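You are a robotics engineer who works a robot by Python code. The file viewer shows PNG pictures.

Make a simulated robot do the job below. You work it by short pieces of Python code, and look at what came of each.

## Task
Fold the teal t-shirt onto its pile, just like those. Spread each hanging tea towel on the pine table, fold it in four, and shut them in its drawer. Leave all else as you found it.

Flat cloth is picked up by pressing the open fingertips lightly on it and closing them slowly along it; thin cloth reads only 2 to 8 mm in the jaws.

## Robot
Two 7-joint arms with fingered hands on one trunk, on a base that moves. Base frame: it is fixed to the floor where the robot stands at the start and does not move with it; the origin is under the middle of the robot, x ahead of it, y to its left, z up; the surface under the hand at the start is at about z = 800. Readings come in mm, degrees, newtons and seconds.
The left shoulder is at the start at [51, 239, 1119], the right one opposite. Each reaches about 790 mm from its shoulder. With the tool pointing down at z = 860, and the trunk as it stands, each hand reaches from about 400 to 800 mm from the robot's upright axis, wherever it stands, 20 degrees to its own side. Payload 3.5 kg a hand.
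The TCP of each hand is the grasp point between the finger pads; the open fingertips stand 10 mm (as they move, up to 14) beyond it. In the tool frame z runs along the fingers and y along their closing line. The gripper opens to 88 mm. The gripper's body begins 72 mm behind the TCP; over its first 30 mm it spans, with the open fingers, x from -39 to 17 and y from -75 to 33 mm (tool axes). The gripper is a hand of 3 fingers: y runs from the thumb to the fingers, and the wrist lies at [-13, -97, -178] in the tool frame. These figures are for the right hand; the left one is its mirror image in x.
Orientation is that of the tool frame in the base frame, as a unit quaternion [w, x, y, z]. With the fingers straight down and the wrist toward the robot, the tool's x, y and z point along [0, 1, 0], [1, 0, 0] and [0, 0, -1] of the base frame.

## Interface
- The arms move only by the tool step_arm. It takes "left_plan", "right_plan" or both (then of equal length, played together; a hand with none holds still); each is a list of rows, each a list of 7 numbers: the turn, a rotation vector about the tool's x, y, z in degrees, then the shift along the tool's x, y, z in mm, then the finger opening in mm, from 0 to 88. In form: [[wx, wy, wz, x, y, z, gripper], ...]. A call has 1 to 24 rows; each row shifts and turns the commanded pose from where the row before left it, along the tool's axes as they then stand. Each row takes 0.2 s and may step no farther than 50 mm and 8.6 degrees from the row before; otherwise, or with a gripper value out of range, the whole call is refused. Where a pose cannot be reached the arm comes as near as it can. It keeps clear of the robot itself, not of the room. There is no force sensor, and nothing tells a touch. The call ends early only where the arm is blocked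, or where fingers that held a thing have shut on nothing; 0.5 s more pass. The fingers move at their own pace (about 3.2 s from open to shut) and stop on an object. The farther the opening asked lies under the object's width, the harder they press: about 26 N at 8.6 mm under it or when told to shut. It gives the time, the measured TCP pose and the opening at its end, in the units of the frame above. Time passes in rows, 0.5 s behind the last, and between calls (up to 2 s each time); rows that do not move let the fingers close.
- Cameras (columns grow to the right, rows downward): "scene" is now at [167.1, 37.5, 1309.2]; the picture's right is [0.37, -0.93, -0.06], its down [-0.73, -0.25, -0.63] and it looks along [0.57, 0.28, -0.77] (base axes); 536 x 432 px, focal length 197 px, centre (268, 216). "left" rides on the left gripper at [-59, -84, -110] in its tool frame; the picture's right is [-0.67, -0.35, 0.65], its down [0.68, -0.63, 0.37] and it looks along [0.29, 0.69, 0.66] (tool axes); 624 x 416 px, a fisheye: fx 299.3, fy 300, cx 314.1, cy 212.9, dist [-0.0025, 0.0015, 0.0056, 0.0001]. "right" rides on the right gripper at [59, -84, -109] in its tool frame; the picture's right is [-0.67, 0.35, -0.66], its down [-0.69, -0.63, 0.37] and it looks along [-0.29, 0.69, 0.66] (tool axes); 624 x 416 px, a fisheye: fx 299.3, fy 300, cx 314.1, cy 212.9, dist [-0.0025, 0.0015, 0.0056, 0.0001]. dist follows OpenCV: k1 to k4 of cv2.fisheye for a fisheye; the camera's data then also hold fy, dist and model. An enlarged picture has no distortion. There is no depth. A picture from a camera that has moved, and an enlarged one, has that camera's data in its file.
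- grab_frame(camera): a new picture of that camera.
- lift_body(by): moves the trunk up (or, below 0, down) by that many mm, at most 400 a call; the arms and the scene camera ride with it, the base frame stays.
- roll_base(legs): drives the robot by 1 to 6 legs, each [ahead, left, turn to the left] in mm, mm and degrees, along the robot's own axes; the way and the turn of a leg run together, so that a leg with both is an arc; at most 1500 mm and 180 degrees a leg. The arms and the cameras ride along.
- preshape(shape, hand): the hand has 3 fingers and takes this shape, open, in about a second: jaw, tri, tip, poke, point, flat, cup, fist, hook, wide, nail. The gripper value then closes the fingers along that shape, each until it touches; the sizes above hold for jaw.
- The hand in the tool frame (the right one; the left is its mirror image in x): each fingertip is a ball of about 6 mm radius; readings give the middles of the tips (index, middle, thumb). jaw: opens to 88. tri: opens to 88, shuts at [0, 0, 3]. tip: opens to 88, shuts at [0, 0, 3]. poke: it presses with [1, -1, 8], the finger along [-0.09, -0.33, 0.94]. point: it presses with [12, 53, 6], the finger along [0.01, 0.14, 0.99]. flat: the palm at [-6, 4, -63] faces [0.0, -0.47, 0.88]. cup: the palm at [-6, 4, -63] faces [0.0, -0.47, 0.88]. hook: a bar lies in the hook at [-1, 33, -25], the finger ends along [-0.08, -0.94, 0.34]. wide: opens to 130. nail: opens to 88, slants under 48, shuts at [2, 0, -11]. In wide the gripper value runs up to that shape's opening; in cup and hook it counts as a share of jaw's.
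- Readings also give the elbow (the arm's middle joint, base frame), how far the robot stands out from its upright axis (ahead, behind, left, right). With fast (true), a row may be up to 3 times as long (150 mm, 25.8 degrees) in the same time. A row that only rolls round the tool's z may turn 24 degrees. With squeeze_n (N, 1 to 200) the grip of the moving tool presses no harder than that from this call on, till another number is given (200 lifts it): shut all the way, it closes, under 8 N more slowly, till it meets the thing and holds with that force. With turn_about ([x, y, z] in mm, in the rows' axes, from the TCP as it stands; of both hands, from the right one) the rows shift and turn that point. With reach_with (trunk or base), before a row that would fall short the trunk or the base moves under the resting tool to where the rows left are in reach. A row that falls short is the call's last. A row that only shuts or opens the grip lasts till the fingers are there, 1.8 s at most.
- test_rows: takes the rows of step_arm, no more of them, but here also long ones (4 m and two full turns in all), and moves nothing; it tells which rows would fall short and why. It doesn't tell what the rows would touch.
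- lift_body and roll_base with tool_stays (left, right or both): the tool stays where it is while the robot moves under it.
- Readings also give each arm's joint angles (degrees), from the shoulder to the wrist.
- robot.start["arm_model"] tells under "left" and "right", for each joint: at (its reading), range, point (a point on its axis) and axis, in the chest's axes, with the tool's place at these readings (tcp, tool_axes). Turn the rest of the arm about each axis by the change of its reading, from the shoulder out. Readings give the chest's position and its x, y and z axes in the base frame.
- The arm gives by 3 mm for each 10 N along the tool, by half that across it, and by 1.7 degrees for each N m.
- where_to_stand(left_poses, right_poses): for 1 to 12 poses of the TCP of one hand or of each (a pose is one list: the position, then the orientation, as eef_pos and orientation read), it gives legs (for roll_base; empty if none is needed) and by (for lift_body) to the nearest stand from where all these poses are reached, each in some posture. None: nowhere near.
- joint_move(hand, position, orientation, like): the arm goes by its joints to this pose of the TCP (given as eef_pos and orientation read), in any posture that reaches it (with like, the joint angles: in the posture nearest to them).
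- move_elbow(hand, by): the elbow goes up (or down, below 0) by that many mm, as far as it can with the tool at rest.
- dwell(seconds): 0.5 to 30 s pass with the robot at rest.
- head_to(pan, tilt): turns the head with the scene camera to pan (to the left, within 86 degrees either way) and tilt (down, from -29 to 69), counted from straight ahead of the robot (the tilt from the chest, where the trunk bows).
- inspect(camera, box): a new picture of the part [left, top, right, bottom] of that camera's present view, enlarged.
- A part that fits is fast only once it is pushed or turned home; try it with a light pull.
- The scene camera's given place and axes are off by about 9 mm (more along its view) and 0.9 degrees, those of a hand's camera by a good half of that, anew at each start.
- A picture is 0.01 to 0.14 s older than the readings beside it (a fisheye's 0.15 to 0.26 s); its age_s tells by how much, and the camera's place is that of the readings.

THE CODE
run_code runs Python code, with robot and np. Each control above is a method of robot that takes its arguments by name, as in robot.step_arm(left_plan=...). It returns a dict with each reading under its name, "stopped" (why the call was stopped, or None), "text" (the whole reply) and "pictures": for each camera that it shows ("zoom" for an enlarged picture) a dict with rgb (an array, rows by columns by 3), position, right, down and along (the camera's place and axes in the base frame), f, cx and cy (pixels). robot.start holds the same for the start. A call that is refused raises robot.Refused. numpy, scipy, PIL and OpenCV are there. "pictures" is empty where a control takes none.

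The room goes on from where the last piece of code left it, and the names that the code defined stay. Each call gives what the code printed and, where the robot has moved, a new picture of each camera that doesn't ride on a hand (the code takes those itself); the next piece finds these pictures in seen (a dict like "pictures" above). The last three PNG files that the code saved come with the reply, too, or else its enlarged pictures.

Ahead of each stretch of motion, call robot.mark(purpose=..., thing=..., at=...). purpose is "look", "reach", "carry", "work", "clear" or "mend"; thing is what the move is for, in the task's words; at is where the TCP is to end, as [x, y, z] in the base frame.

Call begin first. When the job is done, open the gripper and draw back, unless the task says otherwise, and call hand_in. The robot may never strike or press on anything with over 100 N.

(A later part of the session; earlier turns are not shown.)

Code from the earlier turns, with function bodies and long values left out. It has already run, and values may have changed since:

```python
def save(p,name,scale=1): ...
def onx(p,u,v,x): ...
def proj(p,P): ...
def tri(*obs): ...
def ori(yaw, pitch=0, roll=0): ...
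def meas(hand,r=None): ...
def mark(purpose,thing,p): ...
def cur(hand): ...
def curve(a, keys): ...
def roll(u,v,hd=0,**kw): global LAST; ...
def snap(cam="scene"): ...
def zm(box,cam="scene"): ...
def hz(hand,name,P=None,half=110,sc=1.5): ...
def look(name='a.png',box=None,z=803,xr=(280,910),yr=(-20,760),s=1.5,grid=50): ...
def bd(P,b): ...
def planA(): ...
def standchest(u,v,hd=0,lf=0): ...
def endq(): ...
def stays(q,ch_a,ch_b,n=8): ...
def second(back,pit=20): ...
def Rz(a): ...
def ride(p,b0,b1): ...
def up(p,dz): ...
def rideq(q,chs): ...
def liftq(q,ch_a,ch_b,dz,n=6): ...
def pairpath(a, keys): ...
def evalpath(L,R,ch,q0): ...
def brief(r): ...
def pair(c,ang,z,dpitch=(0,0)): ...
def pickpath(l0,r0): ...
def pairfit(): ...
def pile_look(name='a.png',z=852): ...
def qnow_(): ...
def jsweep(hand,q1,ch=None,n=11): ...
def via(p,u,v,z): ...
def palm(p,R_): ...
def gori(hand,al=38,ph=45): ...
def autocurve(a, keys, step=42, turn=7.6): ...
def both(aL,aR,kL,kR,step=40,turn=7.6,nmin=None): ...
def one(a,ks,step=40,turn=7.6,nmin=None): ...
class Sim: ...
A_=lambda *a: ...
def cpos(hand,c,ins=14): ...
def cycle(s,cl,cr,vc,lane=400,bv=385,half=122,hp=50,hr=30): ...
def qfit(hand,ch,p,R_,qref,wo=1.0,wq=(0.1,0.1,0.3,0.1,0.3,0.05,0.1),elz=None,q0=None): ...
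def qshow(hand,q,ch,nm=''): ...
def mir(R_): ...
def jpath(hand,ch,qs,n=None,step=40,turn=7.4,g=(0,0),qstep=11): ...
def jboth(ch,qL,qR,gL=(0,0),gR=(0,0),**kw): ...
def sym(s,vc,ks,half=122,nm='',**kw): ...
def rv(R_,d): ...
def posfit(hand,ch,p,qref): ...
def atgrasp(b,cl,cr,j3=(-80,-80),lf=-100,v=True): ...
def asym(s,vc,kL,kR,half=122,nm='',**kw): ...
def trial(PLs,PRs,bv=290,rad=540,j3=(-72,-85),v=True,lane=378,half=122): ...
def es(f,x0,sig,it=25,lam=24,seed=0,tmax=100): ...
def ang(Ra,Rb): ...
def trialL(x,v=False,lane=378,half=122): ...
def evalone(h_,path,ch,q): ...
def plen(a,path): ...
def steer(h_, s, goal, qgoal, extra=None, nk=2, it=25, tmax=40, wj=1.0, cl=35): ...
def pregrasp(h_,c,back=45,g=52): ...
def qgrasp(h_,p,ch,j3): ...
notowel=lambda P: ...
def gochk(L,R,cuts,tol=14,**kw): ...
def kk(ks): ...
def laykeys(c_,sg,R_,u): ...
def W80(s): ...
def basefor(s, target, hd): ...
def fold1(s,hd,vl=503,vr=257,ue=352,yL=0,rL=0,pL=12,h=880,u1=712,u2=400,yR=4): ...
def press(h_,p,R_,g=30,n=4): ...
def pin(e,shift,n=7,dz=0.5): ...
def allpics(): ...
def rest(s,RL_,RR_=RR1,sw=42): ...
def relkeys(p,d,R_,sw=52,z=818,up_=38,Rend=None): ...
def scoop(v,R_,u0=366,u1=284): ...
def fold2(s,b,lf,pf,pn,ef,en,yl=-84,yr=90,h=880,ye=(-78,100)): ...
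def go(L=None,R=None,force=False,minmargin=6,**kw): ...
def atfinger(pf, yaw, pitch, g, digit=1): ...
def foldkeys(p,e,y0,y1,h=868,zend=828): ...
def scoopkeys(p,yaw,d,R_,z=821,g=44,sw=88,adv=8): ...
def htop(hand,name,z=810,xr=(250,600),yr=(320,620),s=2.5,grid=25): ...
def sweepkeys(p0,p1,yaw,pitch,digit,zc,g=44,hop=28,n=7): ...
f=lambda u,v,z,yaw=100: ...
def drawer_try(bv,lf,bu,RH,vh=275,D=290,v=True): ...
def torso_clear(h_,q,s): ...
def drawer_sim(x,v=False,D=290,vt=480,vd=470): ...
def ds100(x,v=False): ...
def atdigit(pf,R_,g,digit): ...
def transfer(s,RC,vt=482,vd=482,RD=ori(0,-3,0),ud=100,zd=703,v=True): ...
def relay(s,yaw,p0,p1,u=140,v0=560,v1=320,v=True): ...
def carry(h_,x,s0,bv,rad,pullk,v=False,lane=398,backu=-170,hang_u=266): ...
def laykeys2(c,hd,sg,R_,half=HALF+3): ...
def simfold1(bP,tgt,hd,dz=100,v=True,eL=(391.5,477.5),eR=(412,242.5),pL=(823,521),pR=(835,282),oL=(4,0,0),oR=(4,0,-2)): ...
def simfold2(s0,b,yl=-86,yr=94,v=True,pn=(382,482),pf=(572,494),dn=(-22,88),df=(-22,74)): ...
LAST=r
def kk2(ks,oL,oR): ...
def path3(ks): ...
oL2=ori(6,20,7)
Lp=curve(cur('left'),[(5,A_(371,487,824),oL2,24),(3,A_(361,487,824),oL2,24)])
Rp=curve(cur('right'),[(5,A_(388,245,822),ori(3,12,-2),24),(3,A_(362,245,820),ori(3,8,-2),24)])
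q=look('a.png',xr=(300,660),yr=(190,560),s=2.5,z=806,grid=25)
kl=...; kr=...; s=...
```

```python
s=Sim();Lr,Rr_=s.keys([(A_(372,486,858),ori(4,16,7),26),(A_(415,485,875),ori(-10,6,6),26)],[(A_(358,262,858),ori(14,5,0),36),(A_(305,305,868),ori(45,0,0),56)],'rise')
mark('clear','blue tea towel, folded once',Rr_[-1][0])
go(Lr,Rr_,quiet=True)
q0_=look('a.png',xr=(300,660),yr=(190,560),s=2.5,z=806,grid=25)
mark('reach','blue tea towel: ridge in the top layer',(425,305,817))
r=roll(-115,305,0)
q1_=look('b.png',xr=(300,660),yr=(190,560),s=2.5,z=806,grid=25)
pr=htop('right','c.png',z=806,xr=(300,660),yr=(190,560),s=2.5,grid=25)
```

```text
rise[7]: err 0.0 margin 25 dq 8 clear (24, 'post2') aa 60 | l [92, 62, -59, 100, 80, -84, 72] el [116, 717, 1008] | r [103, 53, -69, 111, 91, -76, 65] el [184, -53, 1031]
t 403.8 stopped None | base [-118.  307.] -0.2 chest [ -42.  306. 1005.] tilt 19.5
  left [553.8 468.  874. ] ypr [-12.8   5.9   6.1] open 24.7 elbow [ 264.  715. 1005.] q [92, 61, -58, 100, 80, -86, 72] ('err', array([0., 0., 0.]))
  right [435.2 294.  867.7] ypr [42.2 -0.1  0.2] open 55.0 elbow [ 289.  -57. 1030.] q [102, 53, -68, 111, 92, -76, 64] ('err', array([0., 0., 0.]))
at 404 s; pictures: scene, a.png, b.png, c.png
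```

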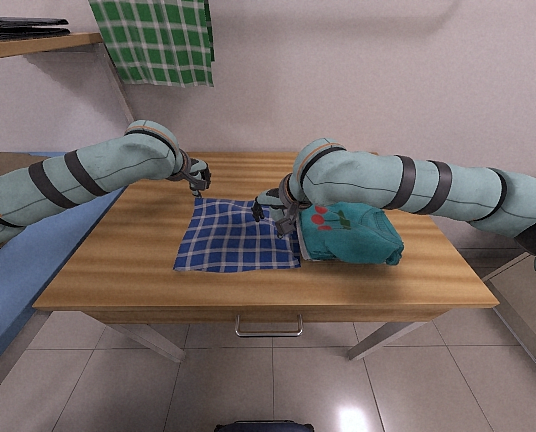

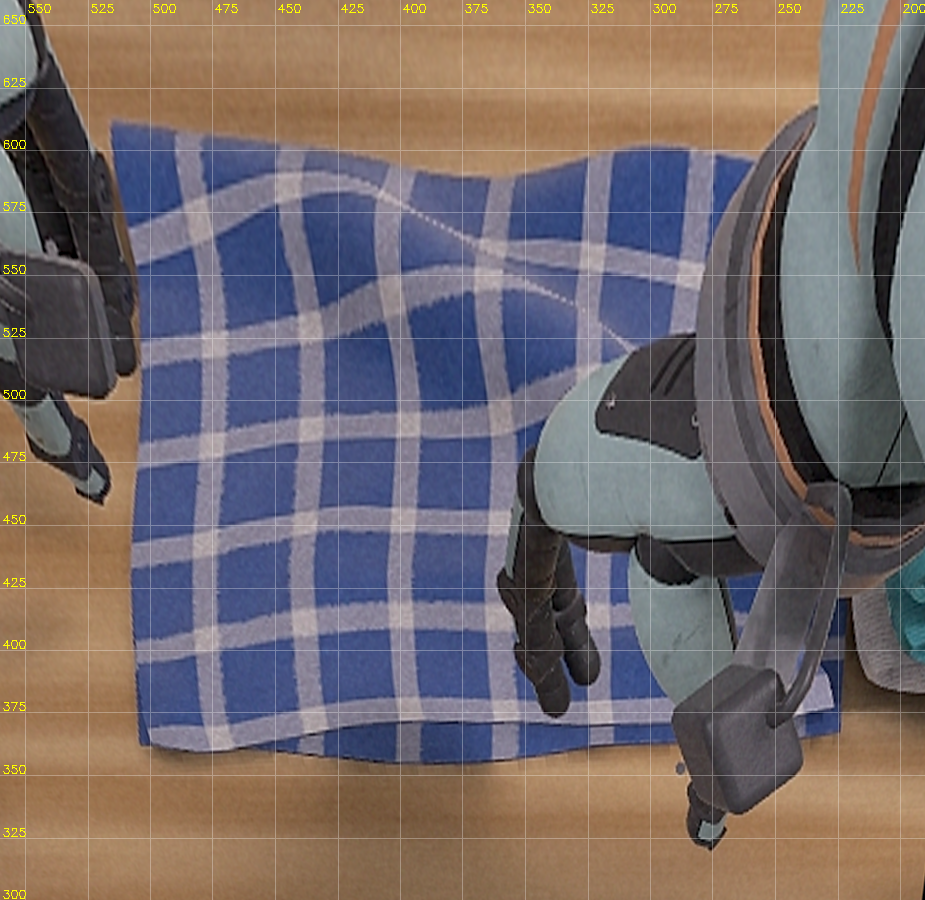

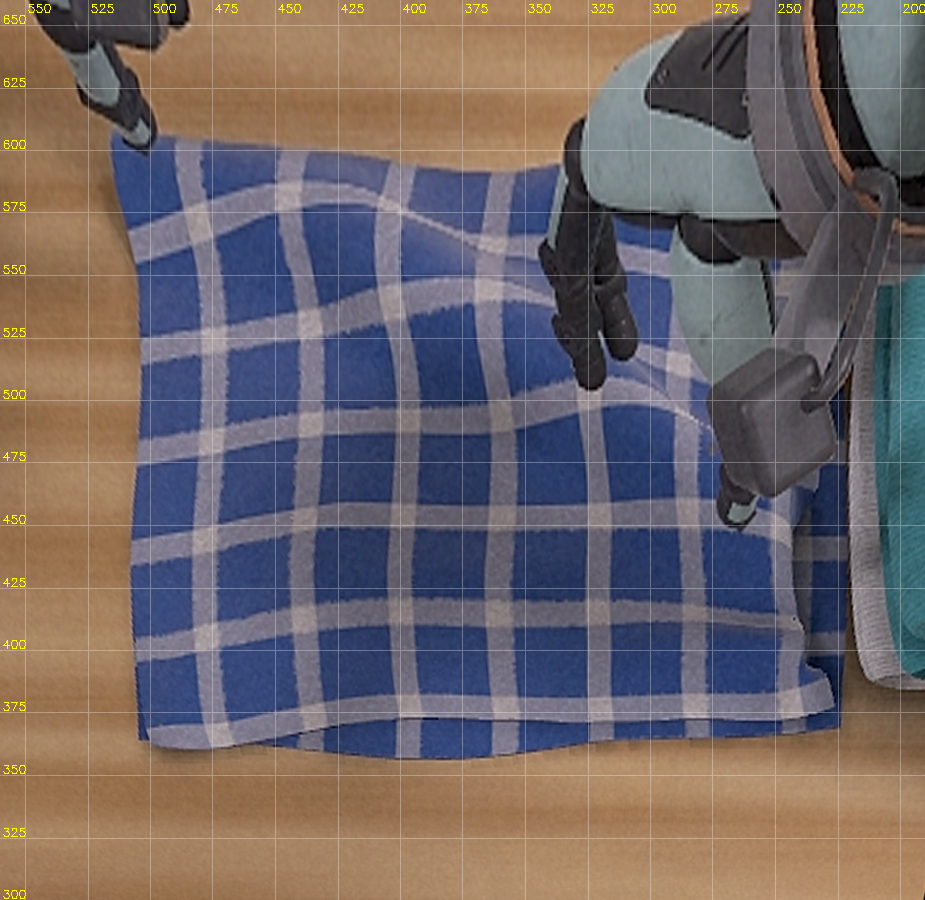

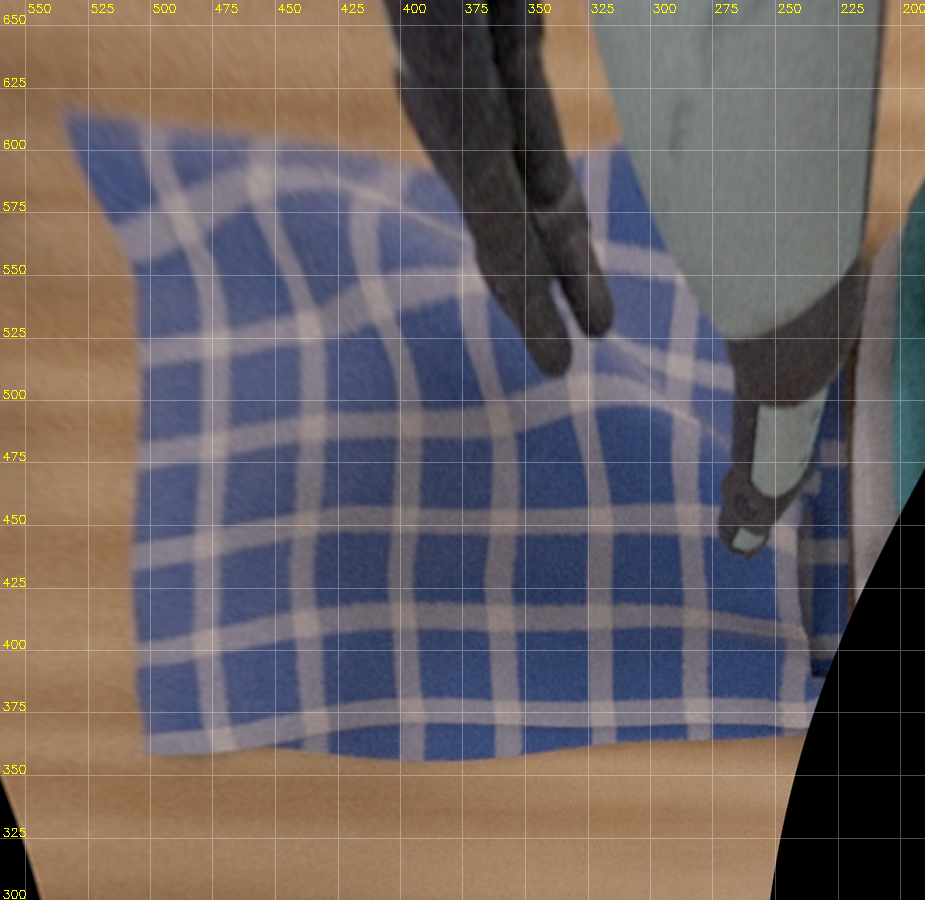

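```python
def tri2(*obs,z=806):
    A=np.zeros((3,3));b=np.zeros(3)
    for p_,u,v in obs:
        o=np.array(p_['position'],float);d=A_(u,v,z)-o;d/=np.linalg.norm(d);M=np.eye(3)-np.outer(d,d);A+=M;b+=M@o
    return np.linalg.solve(A,b).round(1)
def tv(x,y,xr=(300,660),yr=(190,560),s=2.5): return xr[1]-y/s,yr[1]-x/s
print(q0_['position'],q1_['position'],pr['position'])
for nm,a,b,c in (('s8/362',(488,284),(488,289),(472,280)),('s9/322',(590,380),(590,395),(582,392)),('s7/437',(290,185),(290,196),(260,178)),('s7/478',(198,222),(199,224),(178,222)),('corner',(112,121),(112,132),(63,106)),('s10/400',(402,520),(402,516),(402,519)),('s8/400',(398,308),(398,306),(380,300))):
    print(nm,tri2((q0_,*tv(*a)),(q1_,*tv(*b)),(pr,*tv(*c))))
pl=htop('left','a.png',z=806,xr=(300,660),yr=(190,560),s=2.5,grid=25)
zR=hz('right','b.png',P=A_(440,240,810),half=80,sc=1.3)
save(zm([240,190,320,280]),'c.png',1.5)
```

```text
[  16.25972378  297.42687454 1195.52518559] [ 145.0925801   300.68309208 1195.62386823] [336.9243009  284.54446414 970.13476887]
s8/362 [528.2 362.6 820.8]
s9/322 [486.2 322.9 823.1]
s7/437 [562.  437.7 823.1]
s7/478 [557.4 475.9 816.4]
corner [583.7 504.7 825.3]
s10/400 [453.  399.3 805.7]
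s8/400 [524.6 398.2 817.4]
at 404 s; pictures: a.png, b.png, c.png
```

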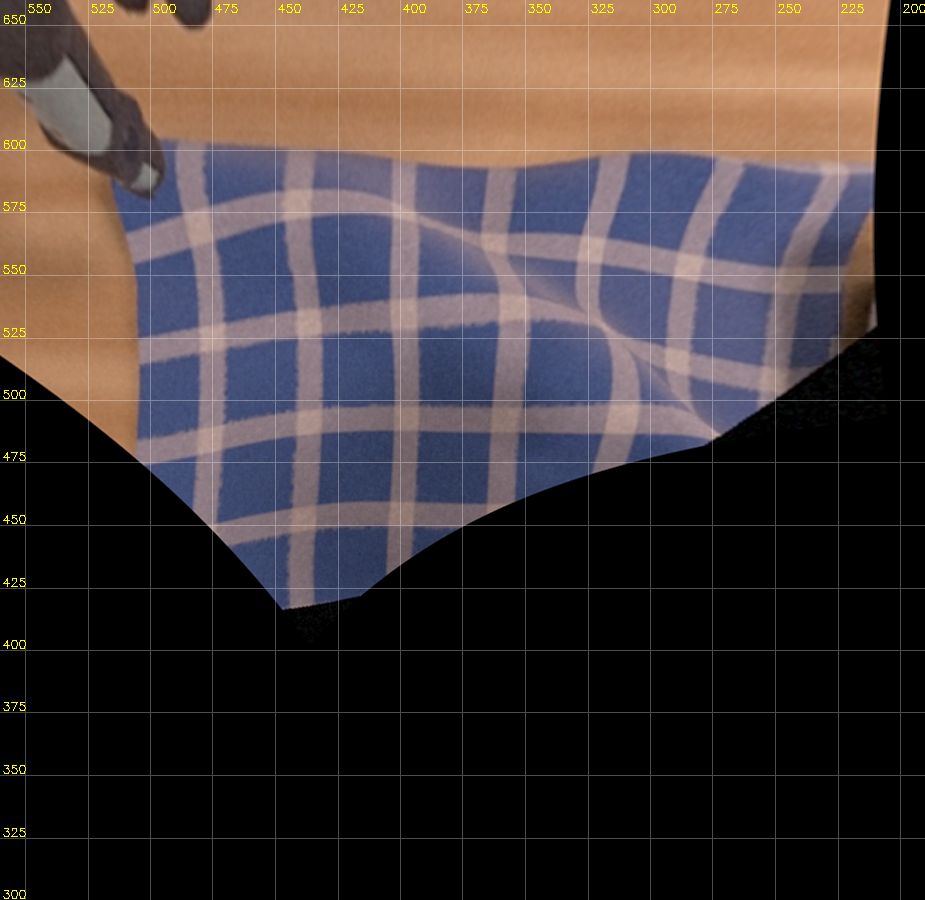

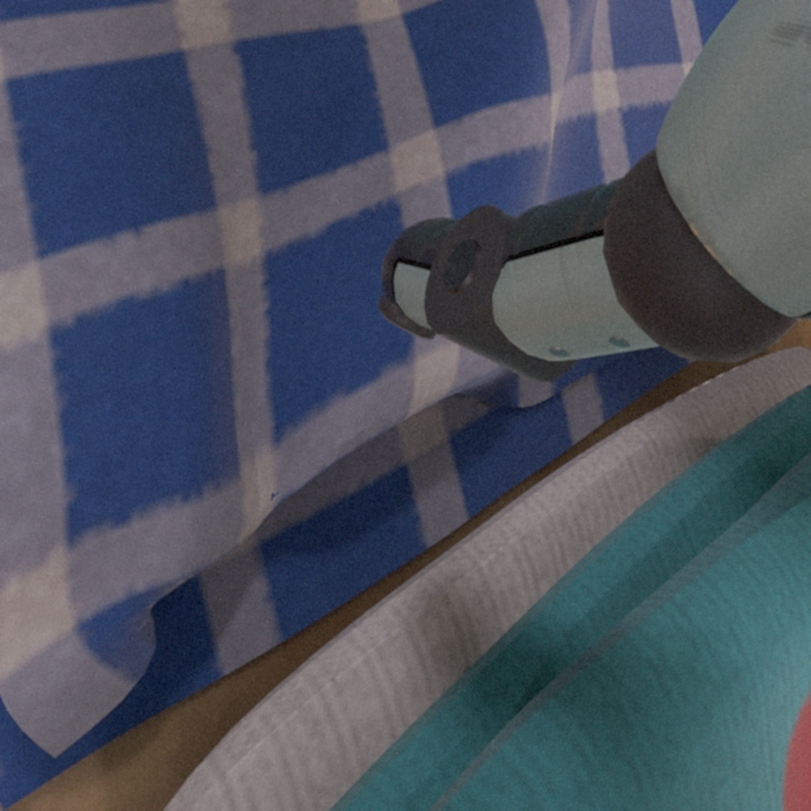

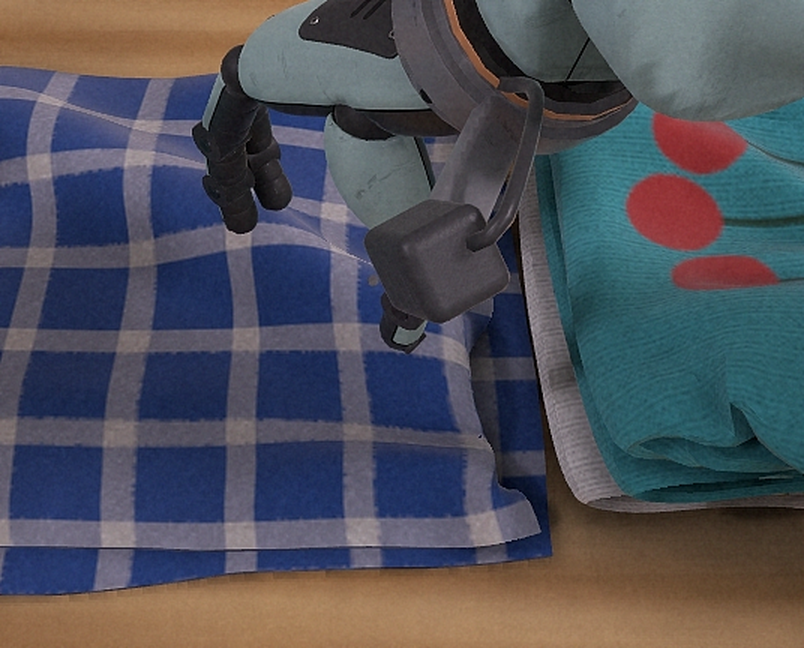

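```python
s=Sim()
Lp=curve(cur('left'),[(11,A_(562,498,866),ori(-86,0,0),28),(2,A_(562,498,866),ori(-86,0,0),28)])
Rp=curve(cur('right'),[(3,A_(428,303,816.5),ori(60,0,0),56),(8,A_(556,303,816.5),ori(72,0,0),56),(2,A_(548,312,862),ori(78,0,0),50)])
s.arms(Lp,Rp,'stroke');print(W80(s))
mark('mend','blue tea towel: ridge in the top layer',(556,303,817))
go(Lp,Rp)
q1_=look('a.png',xr=(300,660),yr=(190,560),s=2.5,z=806,grid=25)
pl=htop('left','b.png',z=806,xr=(300,660),yr=(190,560),s=2.5,grid=25)
pr=htop('right','c.png',z=806,xr=(300,660),yr=(190,560),s=2.5,grid=25)
```

```text
stroke[13]: err 0.0 margin 24 dq 12 clear (24, 'pile') aa 120 | l [93, 50, -47, 53, 140, -104, -31] el [294, 665, 991] | r [101, 33, -58, 58, 123, -82, -12] el [319, 36, 997]
{'pile': 24, 'hump': 29}
t 407.4 stopped None | base [-118.  307.] -0.2 chest [ -41.  307. 1005.] tilt 19.5
  left [562.7 498.4 865.7] ypr [-86.    0.2  -0.1] open 27.1 elbow [291. 667. 988.] q [92, 49, -45, 53, 139, -106, -29] ('err', array([ 0.7,  0.4, -0.3]))
  right [548.4 312.3 861.6] ypr [77.9  0.1  0.2] open 49.7 elbow [316.  34. 995.] q [101, 34, -56, 60, 122, -83, -11] ('err', array([ 0.4,  0.3, -0.4]))
  >> ["left joints allow a turn about the tool's z of: [20.0, -190.0]", "right joints allow a turn about the tool's z of: [140.0, -20.0]"]
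at 407 s; pictures: scene, a.png, b.png, c.png
```

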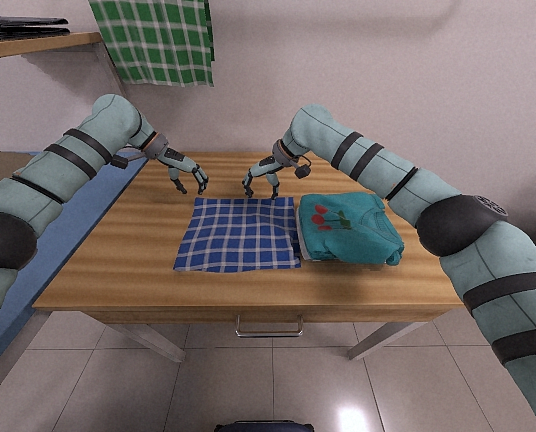

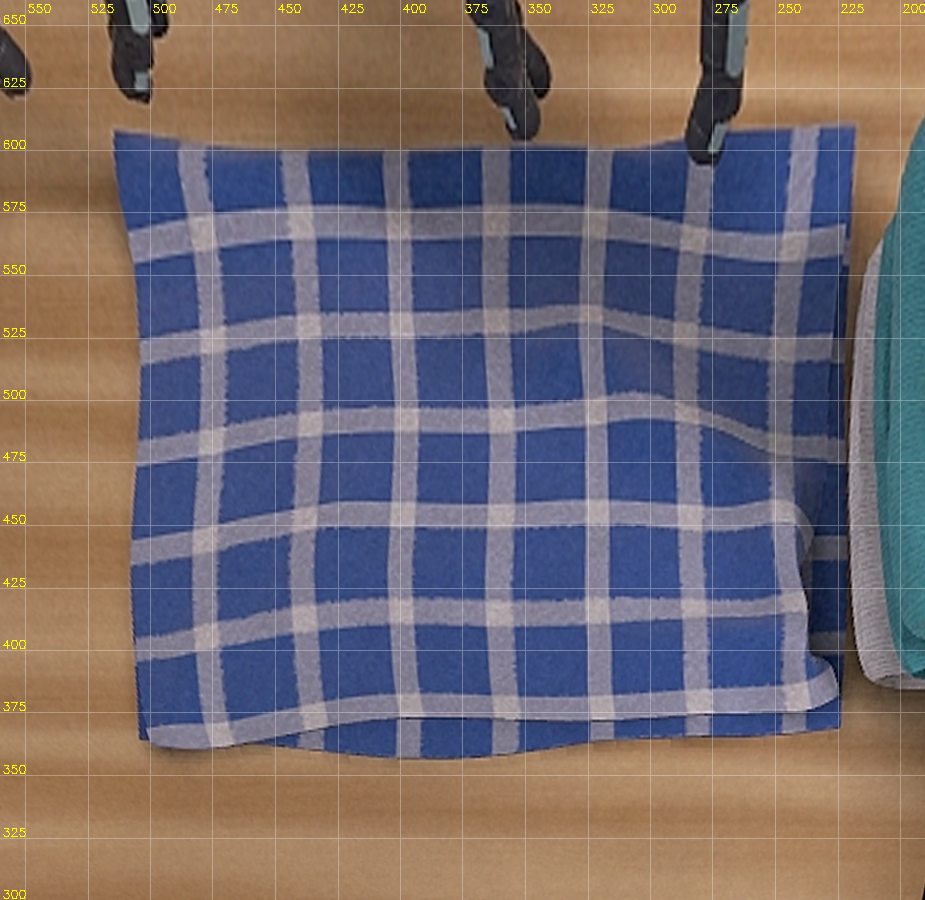

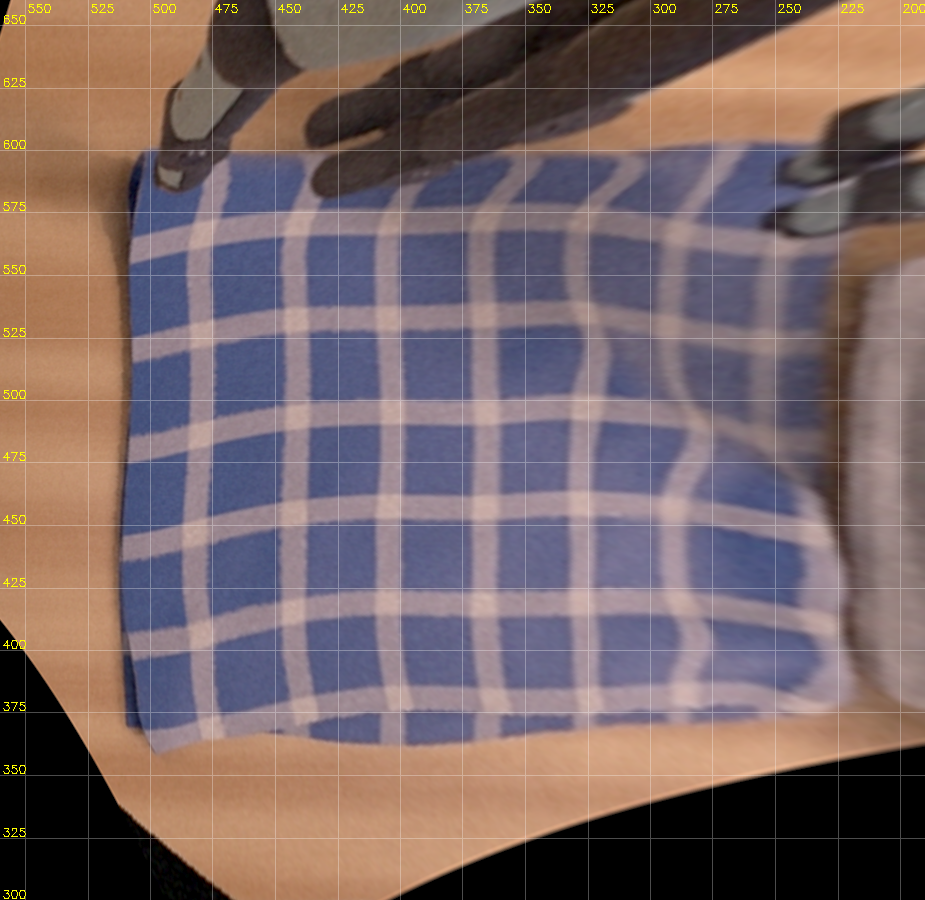

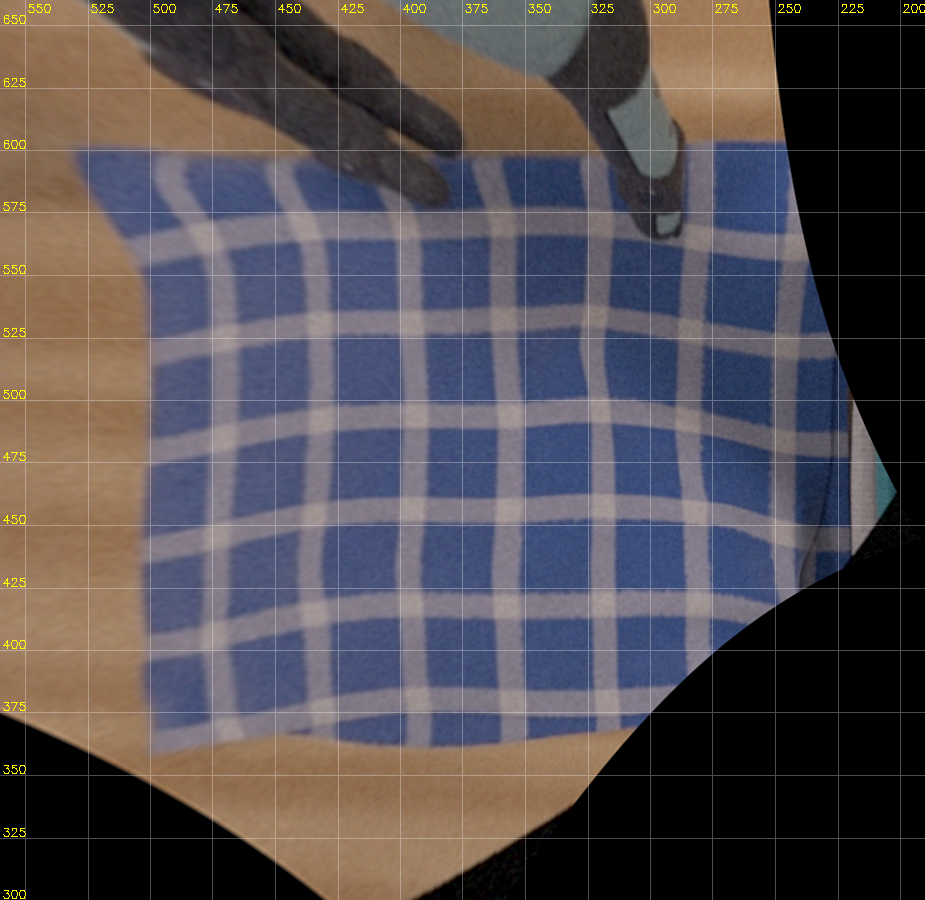

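```python
s=Sim();oL_=ori(-90,4,0);oR_=ori(90,-4,0)
Lp=curve(cur('left'),[(6,A_(553,487,830),oL_,42),(1,A_(553,487,826),oL_,42)]);Rp=curve(cur('right'),[(4,A_(440,420,862),ori(86,-2,0),44),(3,A_(390,485,824),oR_,42)])
s.arms(Lp,Rp,'hover');print(W80(s))
mark('reach','blue tea towel: left edge',(390,485,810))
go(Lp,Rp)
pl=htop('left','a.png',z=804,xr=(490,620),yr=(430,560),s=5.5,grid=10)
pr=htop('right','b.png',z=804,xr=(330,460),yr=(430,560),s=5.5,grid=10)
zR=hz('right','c.png',half=80,sc=1.1)
```

```text
hover[7]: err 0.0 margin 25 dq 6 clear (40, 'hump') aa 94 | l [86, 47, -43, 54, 139, -102, -37] el [290, 666, 958] | r [104, 16, -66, 73, 110, -75, 7] el [315, 128, 985]
{'hump': 40}
t 409.4 stopped None | base [-118.  307.] -0.2 chest [ -41.  307. 1006.] tilt 19.5
  left [554.1 487.7 825.9] ypr [-89.9   3.9  -0.1] open 41.0 elbow [287. 667. 959.] q [87, 48, -42, 54, 138, -103, -36] ('err', array([ 1.1,  0.7, -0.1]))
  right [389.6 485.3 823.4] ypr [90.  -3.9 -0. ] open 42.2 elbow [314. 126. 988.] q [105, 17, -67, 75, 110, -74, 8] ('err', array([-0.4,  0.3, -0.6]))
  >> ["left joints allow a turn about the tool's z of: [20.0, -110.0]", "right joints allow a turn about the tool's z of: [80.0, -40.0]"]
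at 409 s; pictures: scene, a.png, b.png, c.png
```

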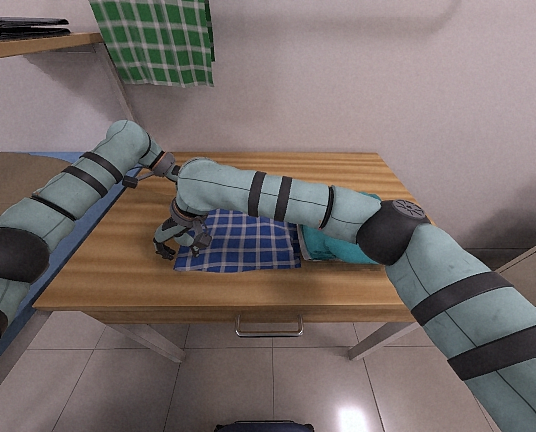

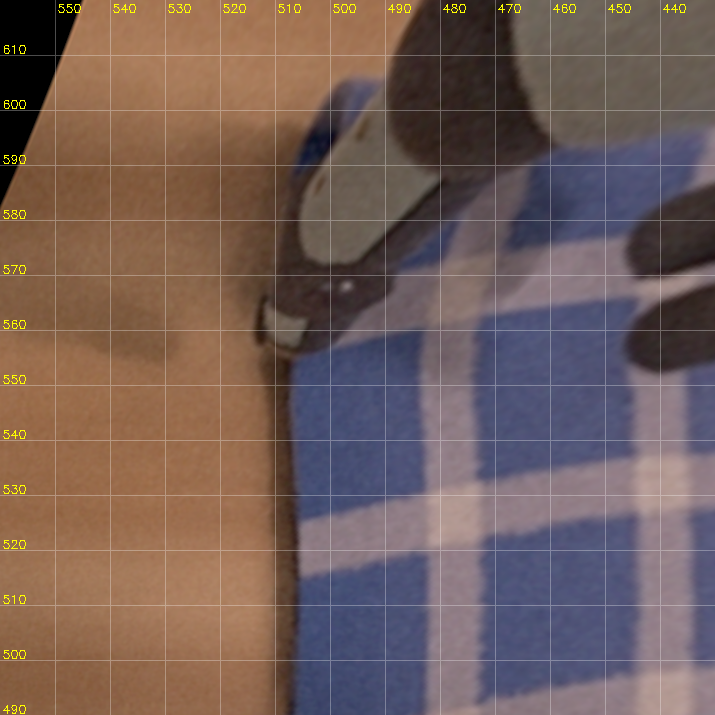

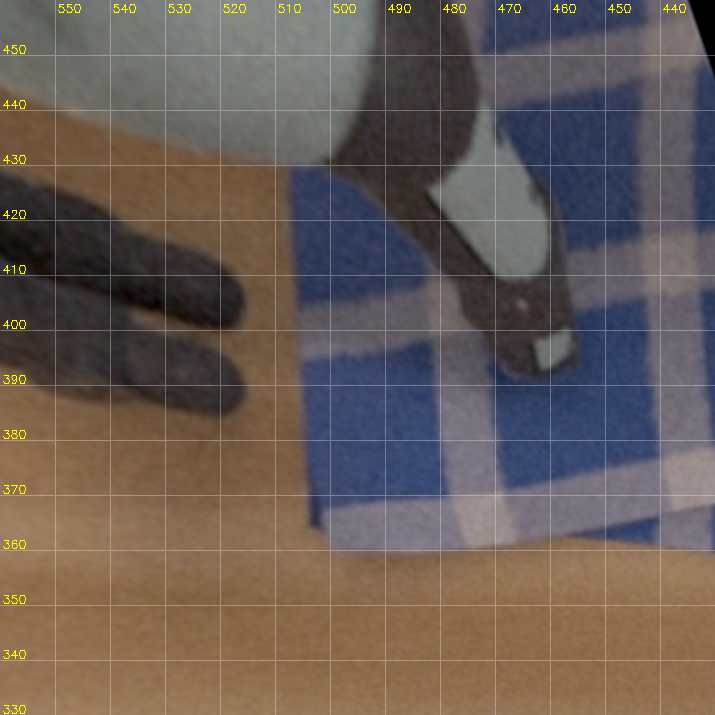

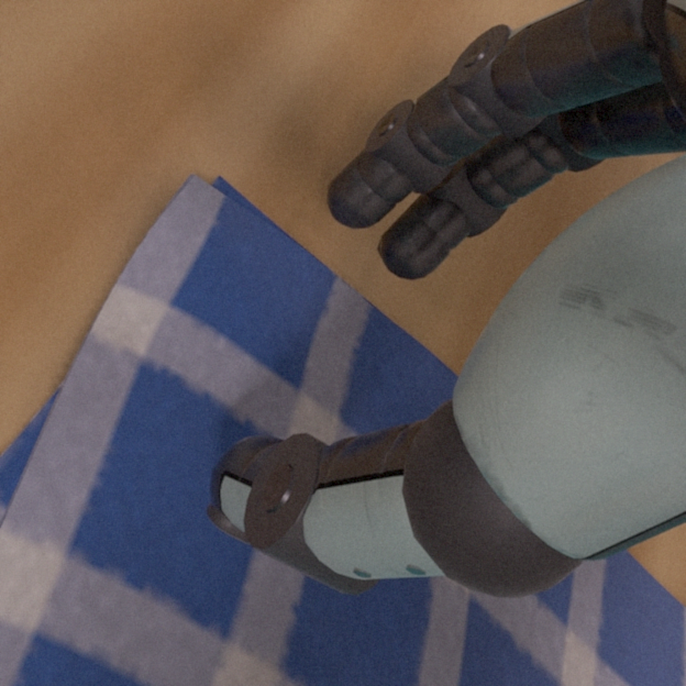

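```python
Lp=curve(cur('left'),[(3,A_(549,486,810),oL_,42)]);Rp=curve(cur('right'),[(3,A_(385,483,810),oR_,42)])
Lp+=pin(Lp[-1],14,n=9,dz=0);Rp+=pin(Rp[-1],-14,n=9,dz=0);Lp+=[Lp[-1]];Rp+=[Rp[-1]]
print(Lp[-1][0],Rp[-1][0])
go(Lp,Rp);print(LAST['left_fingertips'],LAST['right_fingertips'])
zL=hz('left','a.png',half=60,sc=1.1);zR=hz('right','b.png',half=60,sc=1.1);save(zm([150,215,230,280]),'c.png',1.5)
```

```text
[549. 472. 810.] [385. 469. 810.]
t 412.6 stopped None | base [-118.  307.] -0.2 chest [ -42.  307. 1006.] tilt 19.4
  left [548.9 471.7 811.5] ypr [-90.    4.   -0.1] open 6.2 elbow [286. 665. 948.] q [85, 46, -42, 57, 136, -100, -36] ('err', array([-0.1, -0.3,  1.5]))
  right [384.7 469.1 810.1] ypr [90.  -3.9 -0. ] open 3.4 elbow [315. 107. 978.] q [102, 20, -67, 80, 108, -73, 9] ('err', array([-0.3,  0.1,  0.1]))
  >> ["left joints allow a turn about the tool's z of: [20.0, -110.0]", "right joints allow a turn about the tool's z of: [90.0, -50.0]"]
[[-5.6, 10.1, 2.7], [9.7, 7.9, 1.7], [-3.0, -2.4, -0.2]] [[4.8, 7.1, 2.9], [-9.9, 3.9, 0.6], [1.4, -2.1, -0.6]]
at 413 s; pictures: scene, a.png, b.png, c.png
```

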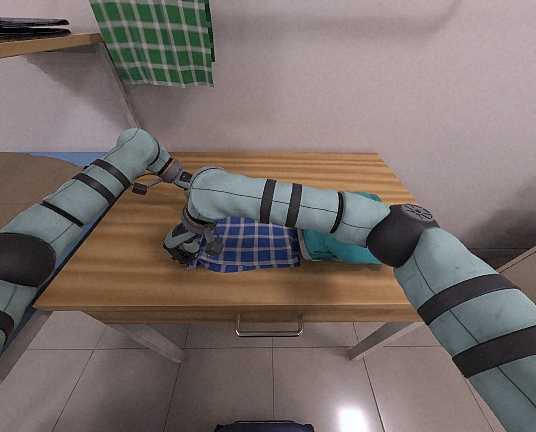

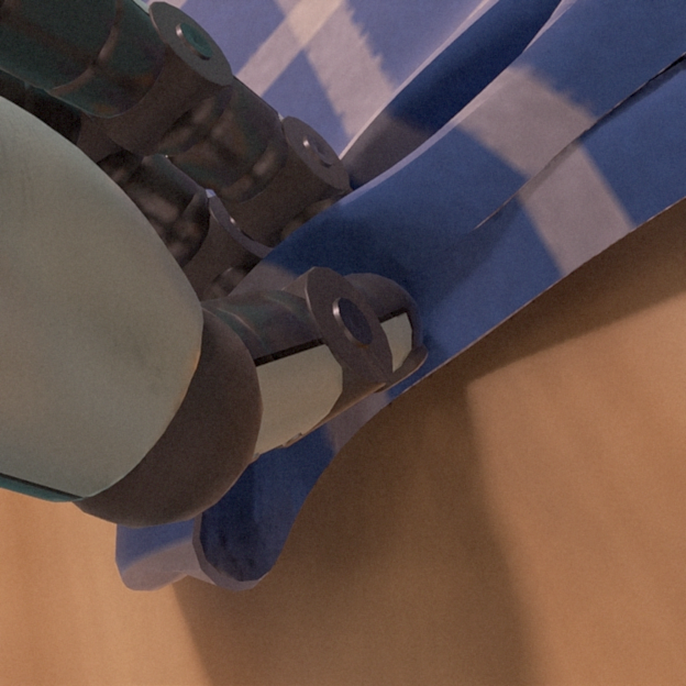

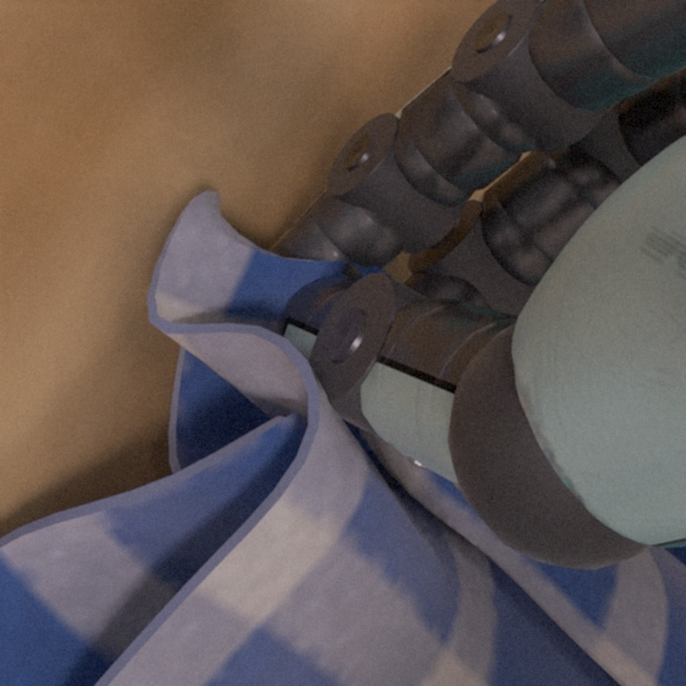

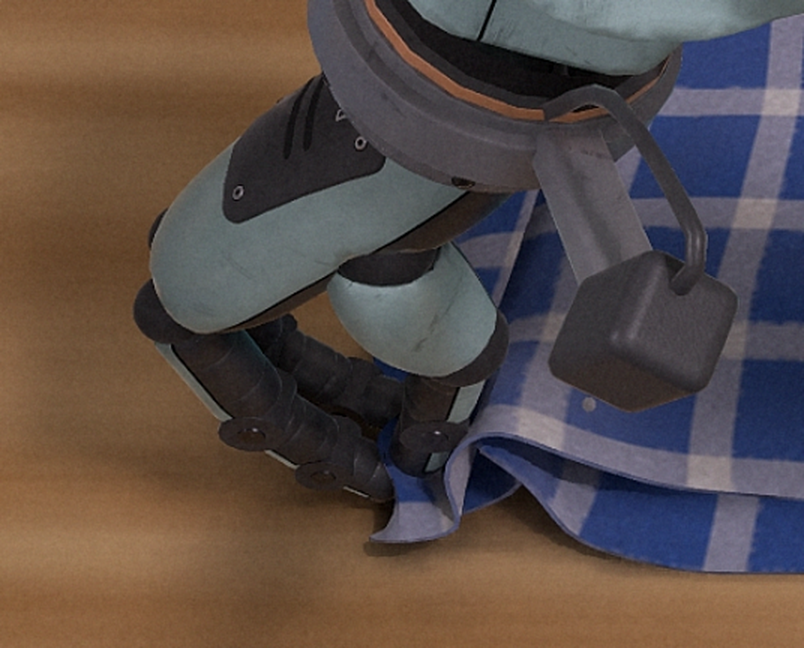

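```python
s=Sim();oL_=ori(-90,0,0);oR_=ori(90,0,0)
Lp=curve(cur('left'),[(2,A_(547,478,821),oL_,0),(5,A_(526,548,821),oL_,0)]);Rp=curve(cur('right'),[(2,A_(383,492,820),oR_,0),(5,A_(362,569,820),oR_,0)])
s.arms(Lp,Rp,'drag');print(W80(s))
mark('work','blue tea towel: second fold',Rp[-1][0])
go(Lp,Rp)
q1_=look('a.png',xr=(280,640),yr=(230,620),s=2.4,z=805,grid=25)
zL=hz('left','b.png',half=110,sc=1.1);zR=hz('right','c.png',half=110,sc=1.1)
```

```text
drag[7]: err 0.0 margin 24 dq 4 clear (29, 'hump') aa 74 | l [81, 57, -41, 63, 140, -105, -36] el [263, 712, 958] | r [107, 2, -66, 61, 106, -68, 6] el [292, 197, 981]
{'pile': 51, 'hump': 29}
t 414.7 stopped None | base [-118.  307.] -0.2 chest [ -41.  308. 1005.] tilt 19.5
  left [526.6 548.  821.1] ypr [-90.    0.2  -0. ] open 6.0 elbow [259. 716. 962.] q [82, 58, -43, 64, 141, -104, -35] ('err', array([0.6, 0. , 0.1]))
  right [361.9 568.1 819.7] ypr [90.1 -0.5  0.1] open 2.9 elbow [292. 195. 982.] q [107, 3, -66, 63, 106, -69, 7] ('err', array([-0.1, -0.9, -0.3]))
  >> ["left joints allow a turn about the tool's z of: [40.0, -90.0]", "right joints allow a turn about the tool's z of: [50.0, -20.0]"]
at 415 s; pictures: scene, a.png, b.png, c.png
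```

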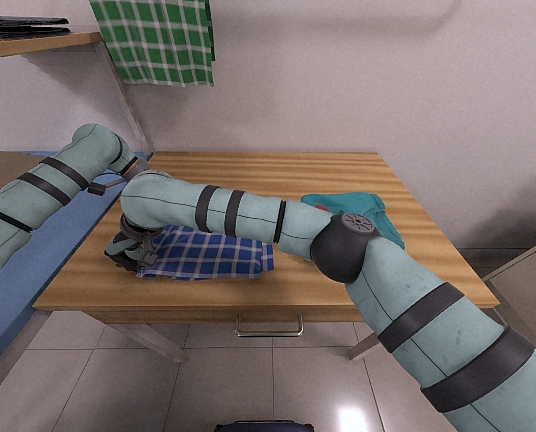

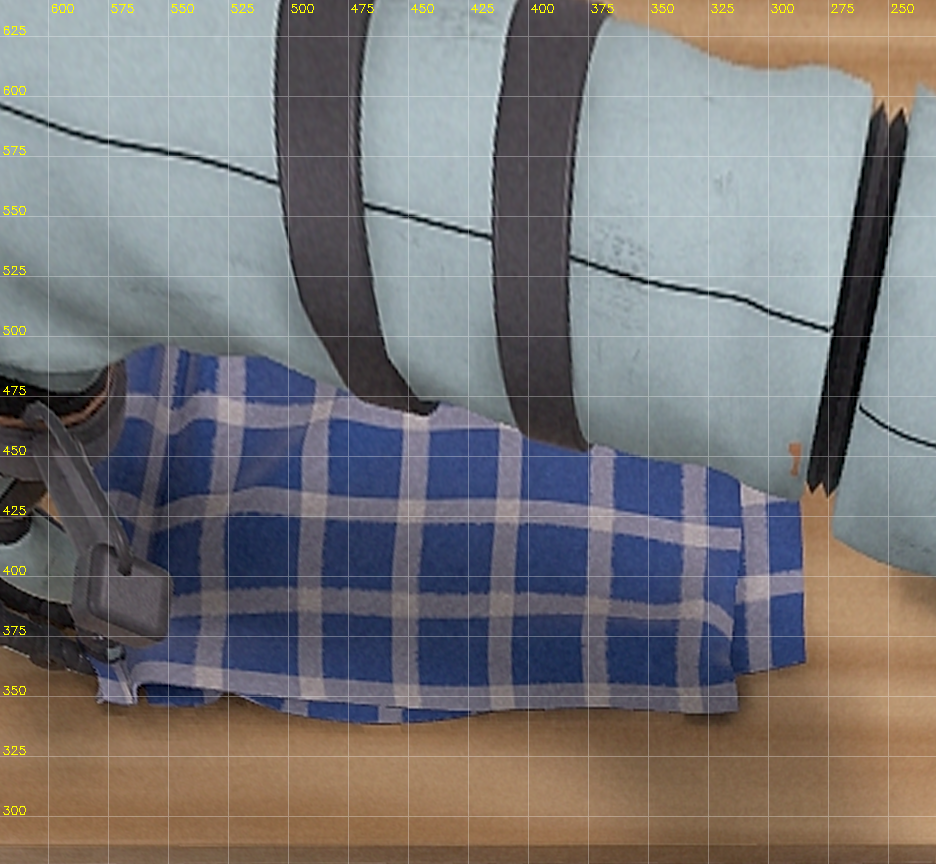

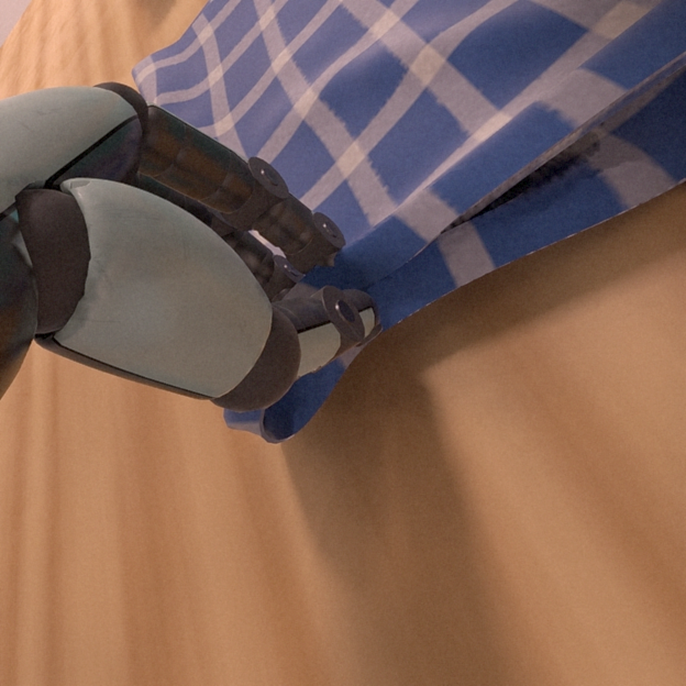

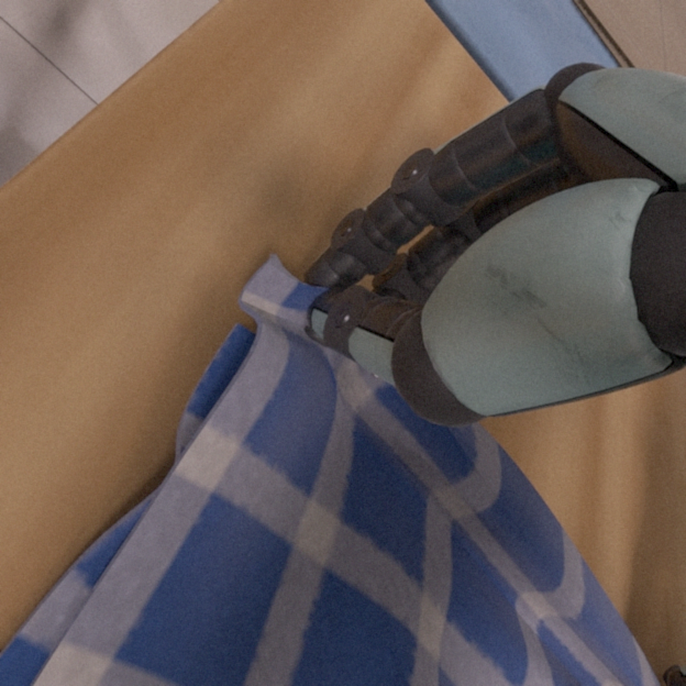

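```python
zR=hz('right','a.png',P=meas('right')[0]+[-10,-8,-8],half=45,sc=1.3);save(zm([118,255,168,290]),'b.png',1.5)
pl=snap('left');uv=proj(pl,A_(375,560,810));print(uv);save(pl,'c.png',1.7);print(LAST['right_fingertips'])
```

```text
[544.85661151  72.54749917]
[[6.1, 6.9, 2.7], [-9.9, 3.9, 0.6], [0.9, -2.1, 0.1]]
at 415 s; pictures: a.png, b.png, c.png
```

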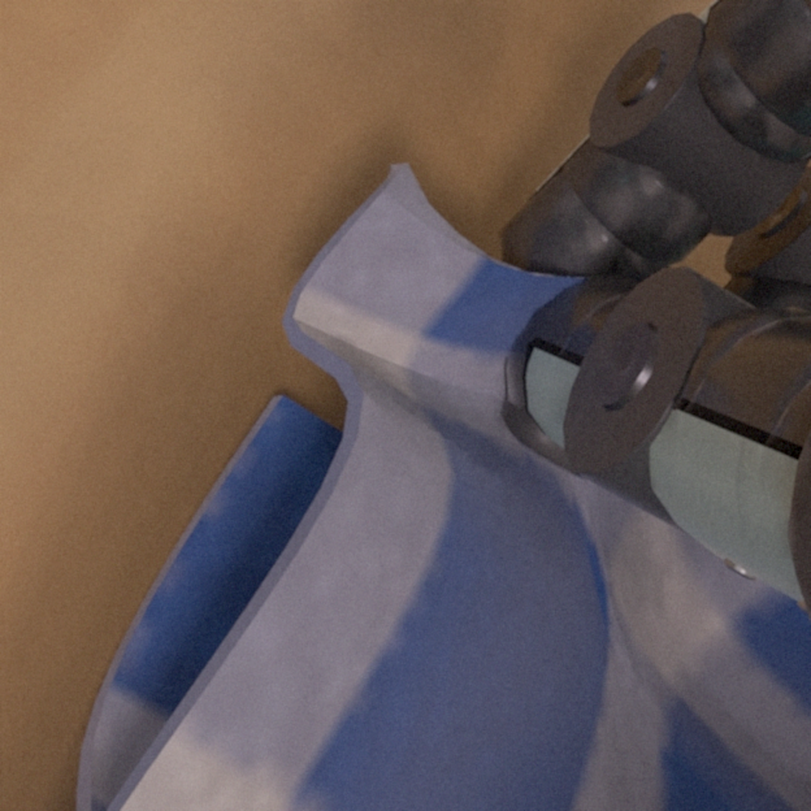

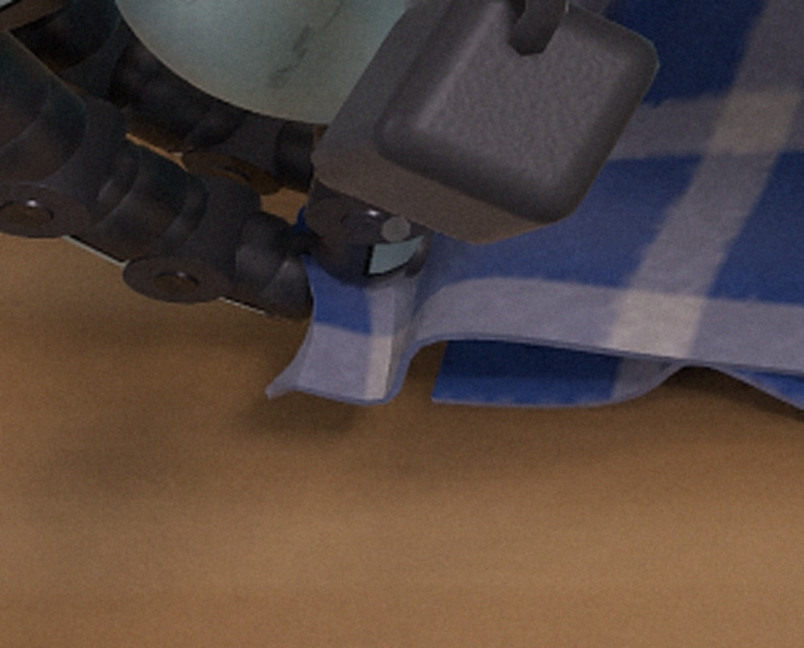

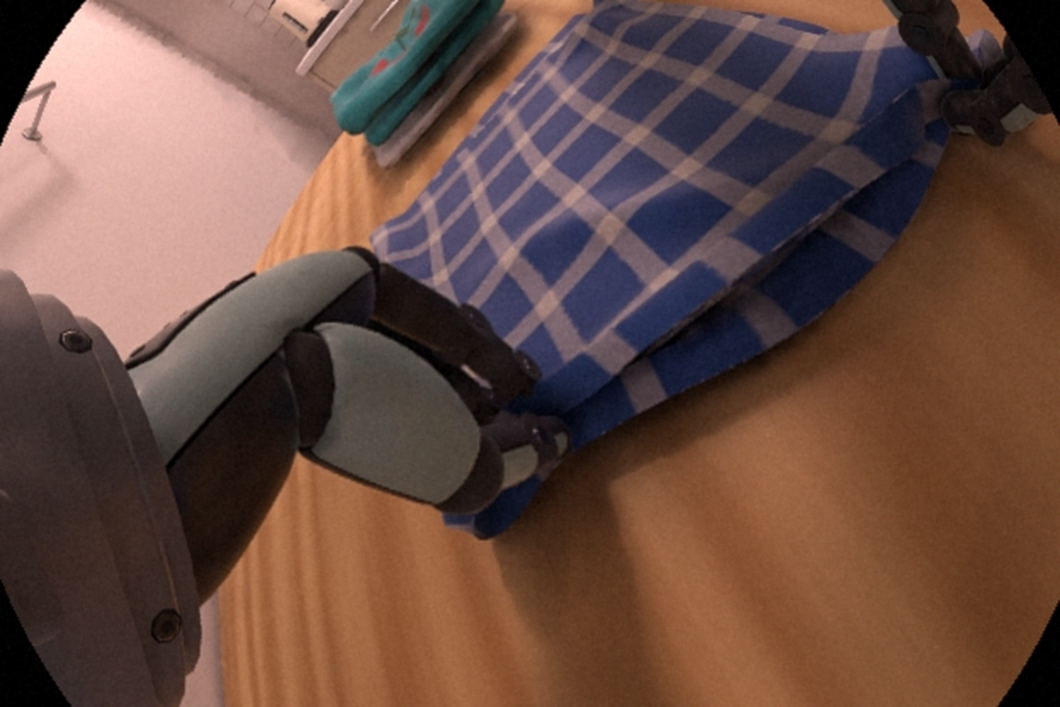

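```python
zs=zm([118,255,168,290])
print('corner',tri((zR,278/1.3,396/1.3),(zs,432/1.5,401/1.5)))
print('ridge top hem',onx(zs,700/1.5,366/1.5,349))
zl=hz('left','a.png',P=A_(400,555,808),half=55,sc=1.3)
pl=htop('left','b.png',z=802,xr=(330,560),yr=(470,620),s=4,grid=10)
s=Sim();oR_=ori(90,-1,0)
s.keys(None,[(A_(366,543,810),oR_,0),(A_(366,520,815),ori(90,-10,0),46),(A_(366,520,809.5),oR_,46),(A_(366,503,810),oR_,0)],'repinch');print(W80(s))
for pl_,pr_,zt in ((0,0,1040),(20,20,1050),(35,35,1050)):
    s2=Sim(s);s2.keys([(A_(526,500,930),ori(-90,pl_/2,0),0),(A_(526,430,zt),ori(-90,pl_,0),0)],[(A_(366,480,930),ori(90,pr_/2,0),0),(A_(366,430,zt),ori(90,pr_,0),0)],'high');print(W80(s2))
```

```text
corner (array([340.8, 549.9, 816.9]), [0.5, 0.5])
ridge top hem [349.         522.14559074 810.05780145]
repinch[6]: err 0.0 margin 30 dq 5 clear (27, 'hump') aa 92 | l [82, 58, -43, 64, 141, -104, -35] el [263, 714, 965] | r [102, 15, -67, 77, 105, -69, 10] el [313, 130, 971]
{'pile': 50, 'hump': 27}
high[8]: err 0.0 margin 10 dq 5 clear (43, 'hump') aa 90 | l [114, 47, -51, 50, 154, -120, -11] el [301, 623, 1088] | r [122, 30, -56, 80, 134, -90, 18] el [308, 79, 1104]
{'hump': 43}
high[8]: err 0.0 margin 6 dq 4 clear (36, 'hump') aa 128 | l [104, 51, -40, 55, 158, -107, -19] el [295, 658, 1051] | r [109, 36, -47, 92, 123, -72, 12] el [317, 32, 1049]
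{'pile': 58, 'hump': 36}
high[8]: err 0.0 margin 2 dq 4 clear (31, 'hump') aa 132 | l [95, 52, -33, 59, 162, -98, -26] el [289, 677, 1014] | r [98, 36, -40, 100, 115, -58, 6] el [315, 10, 994]
{'pile': 53, 'hump': 31}
at 415 s; pictures: a.png, b.png
```

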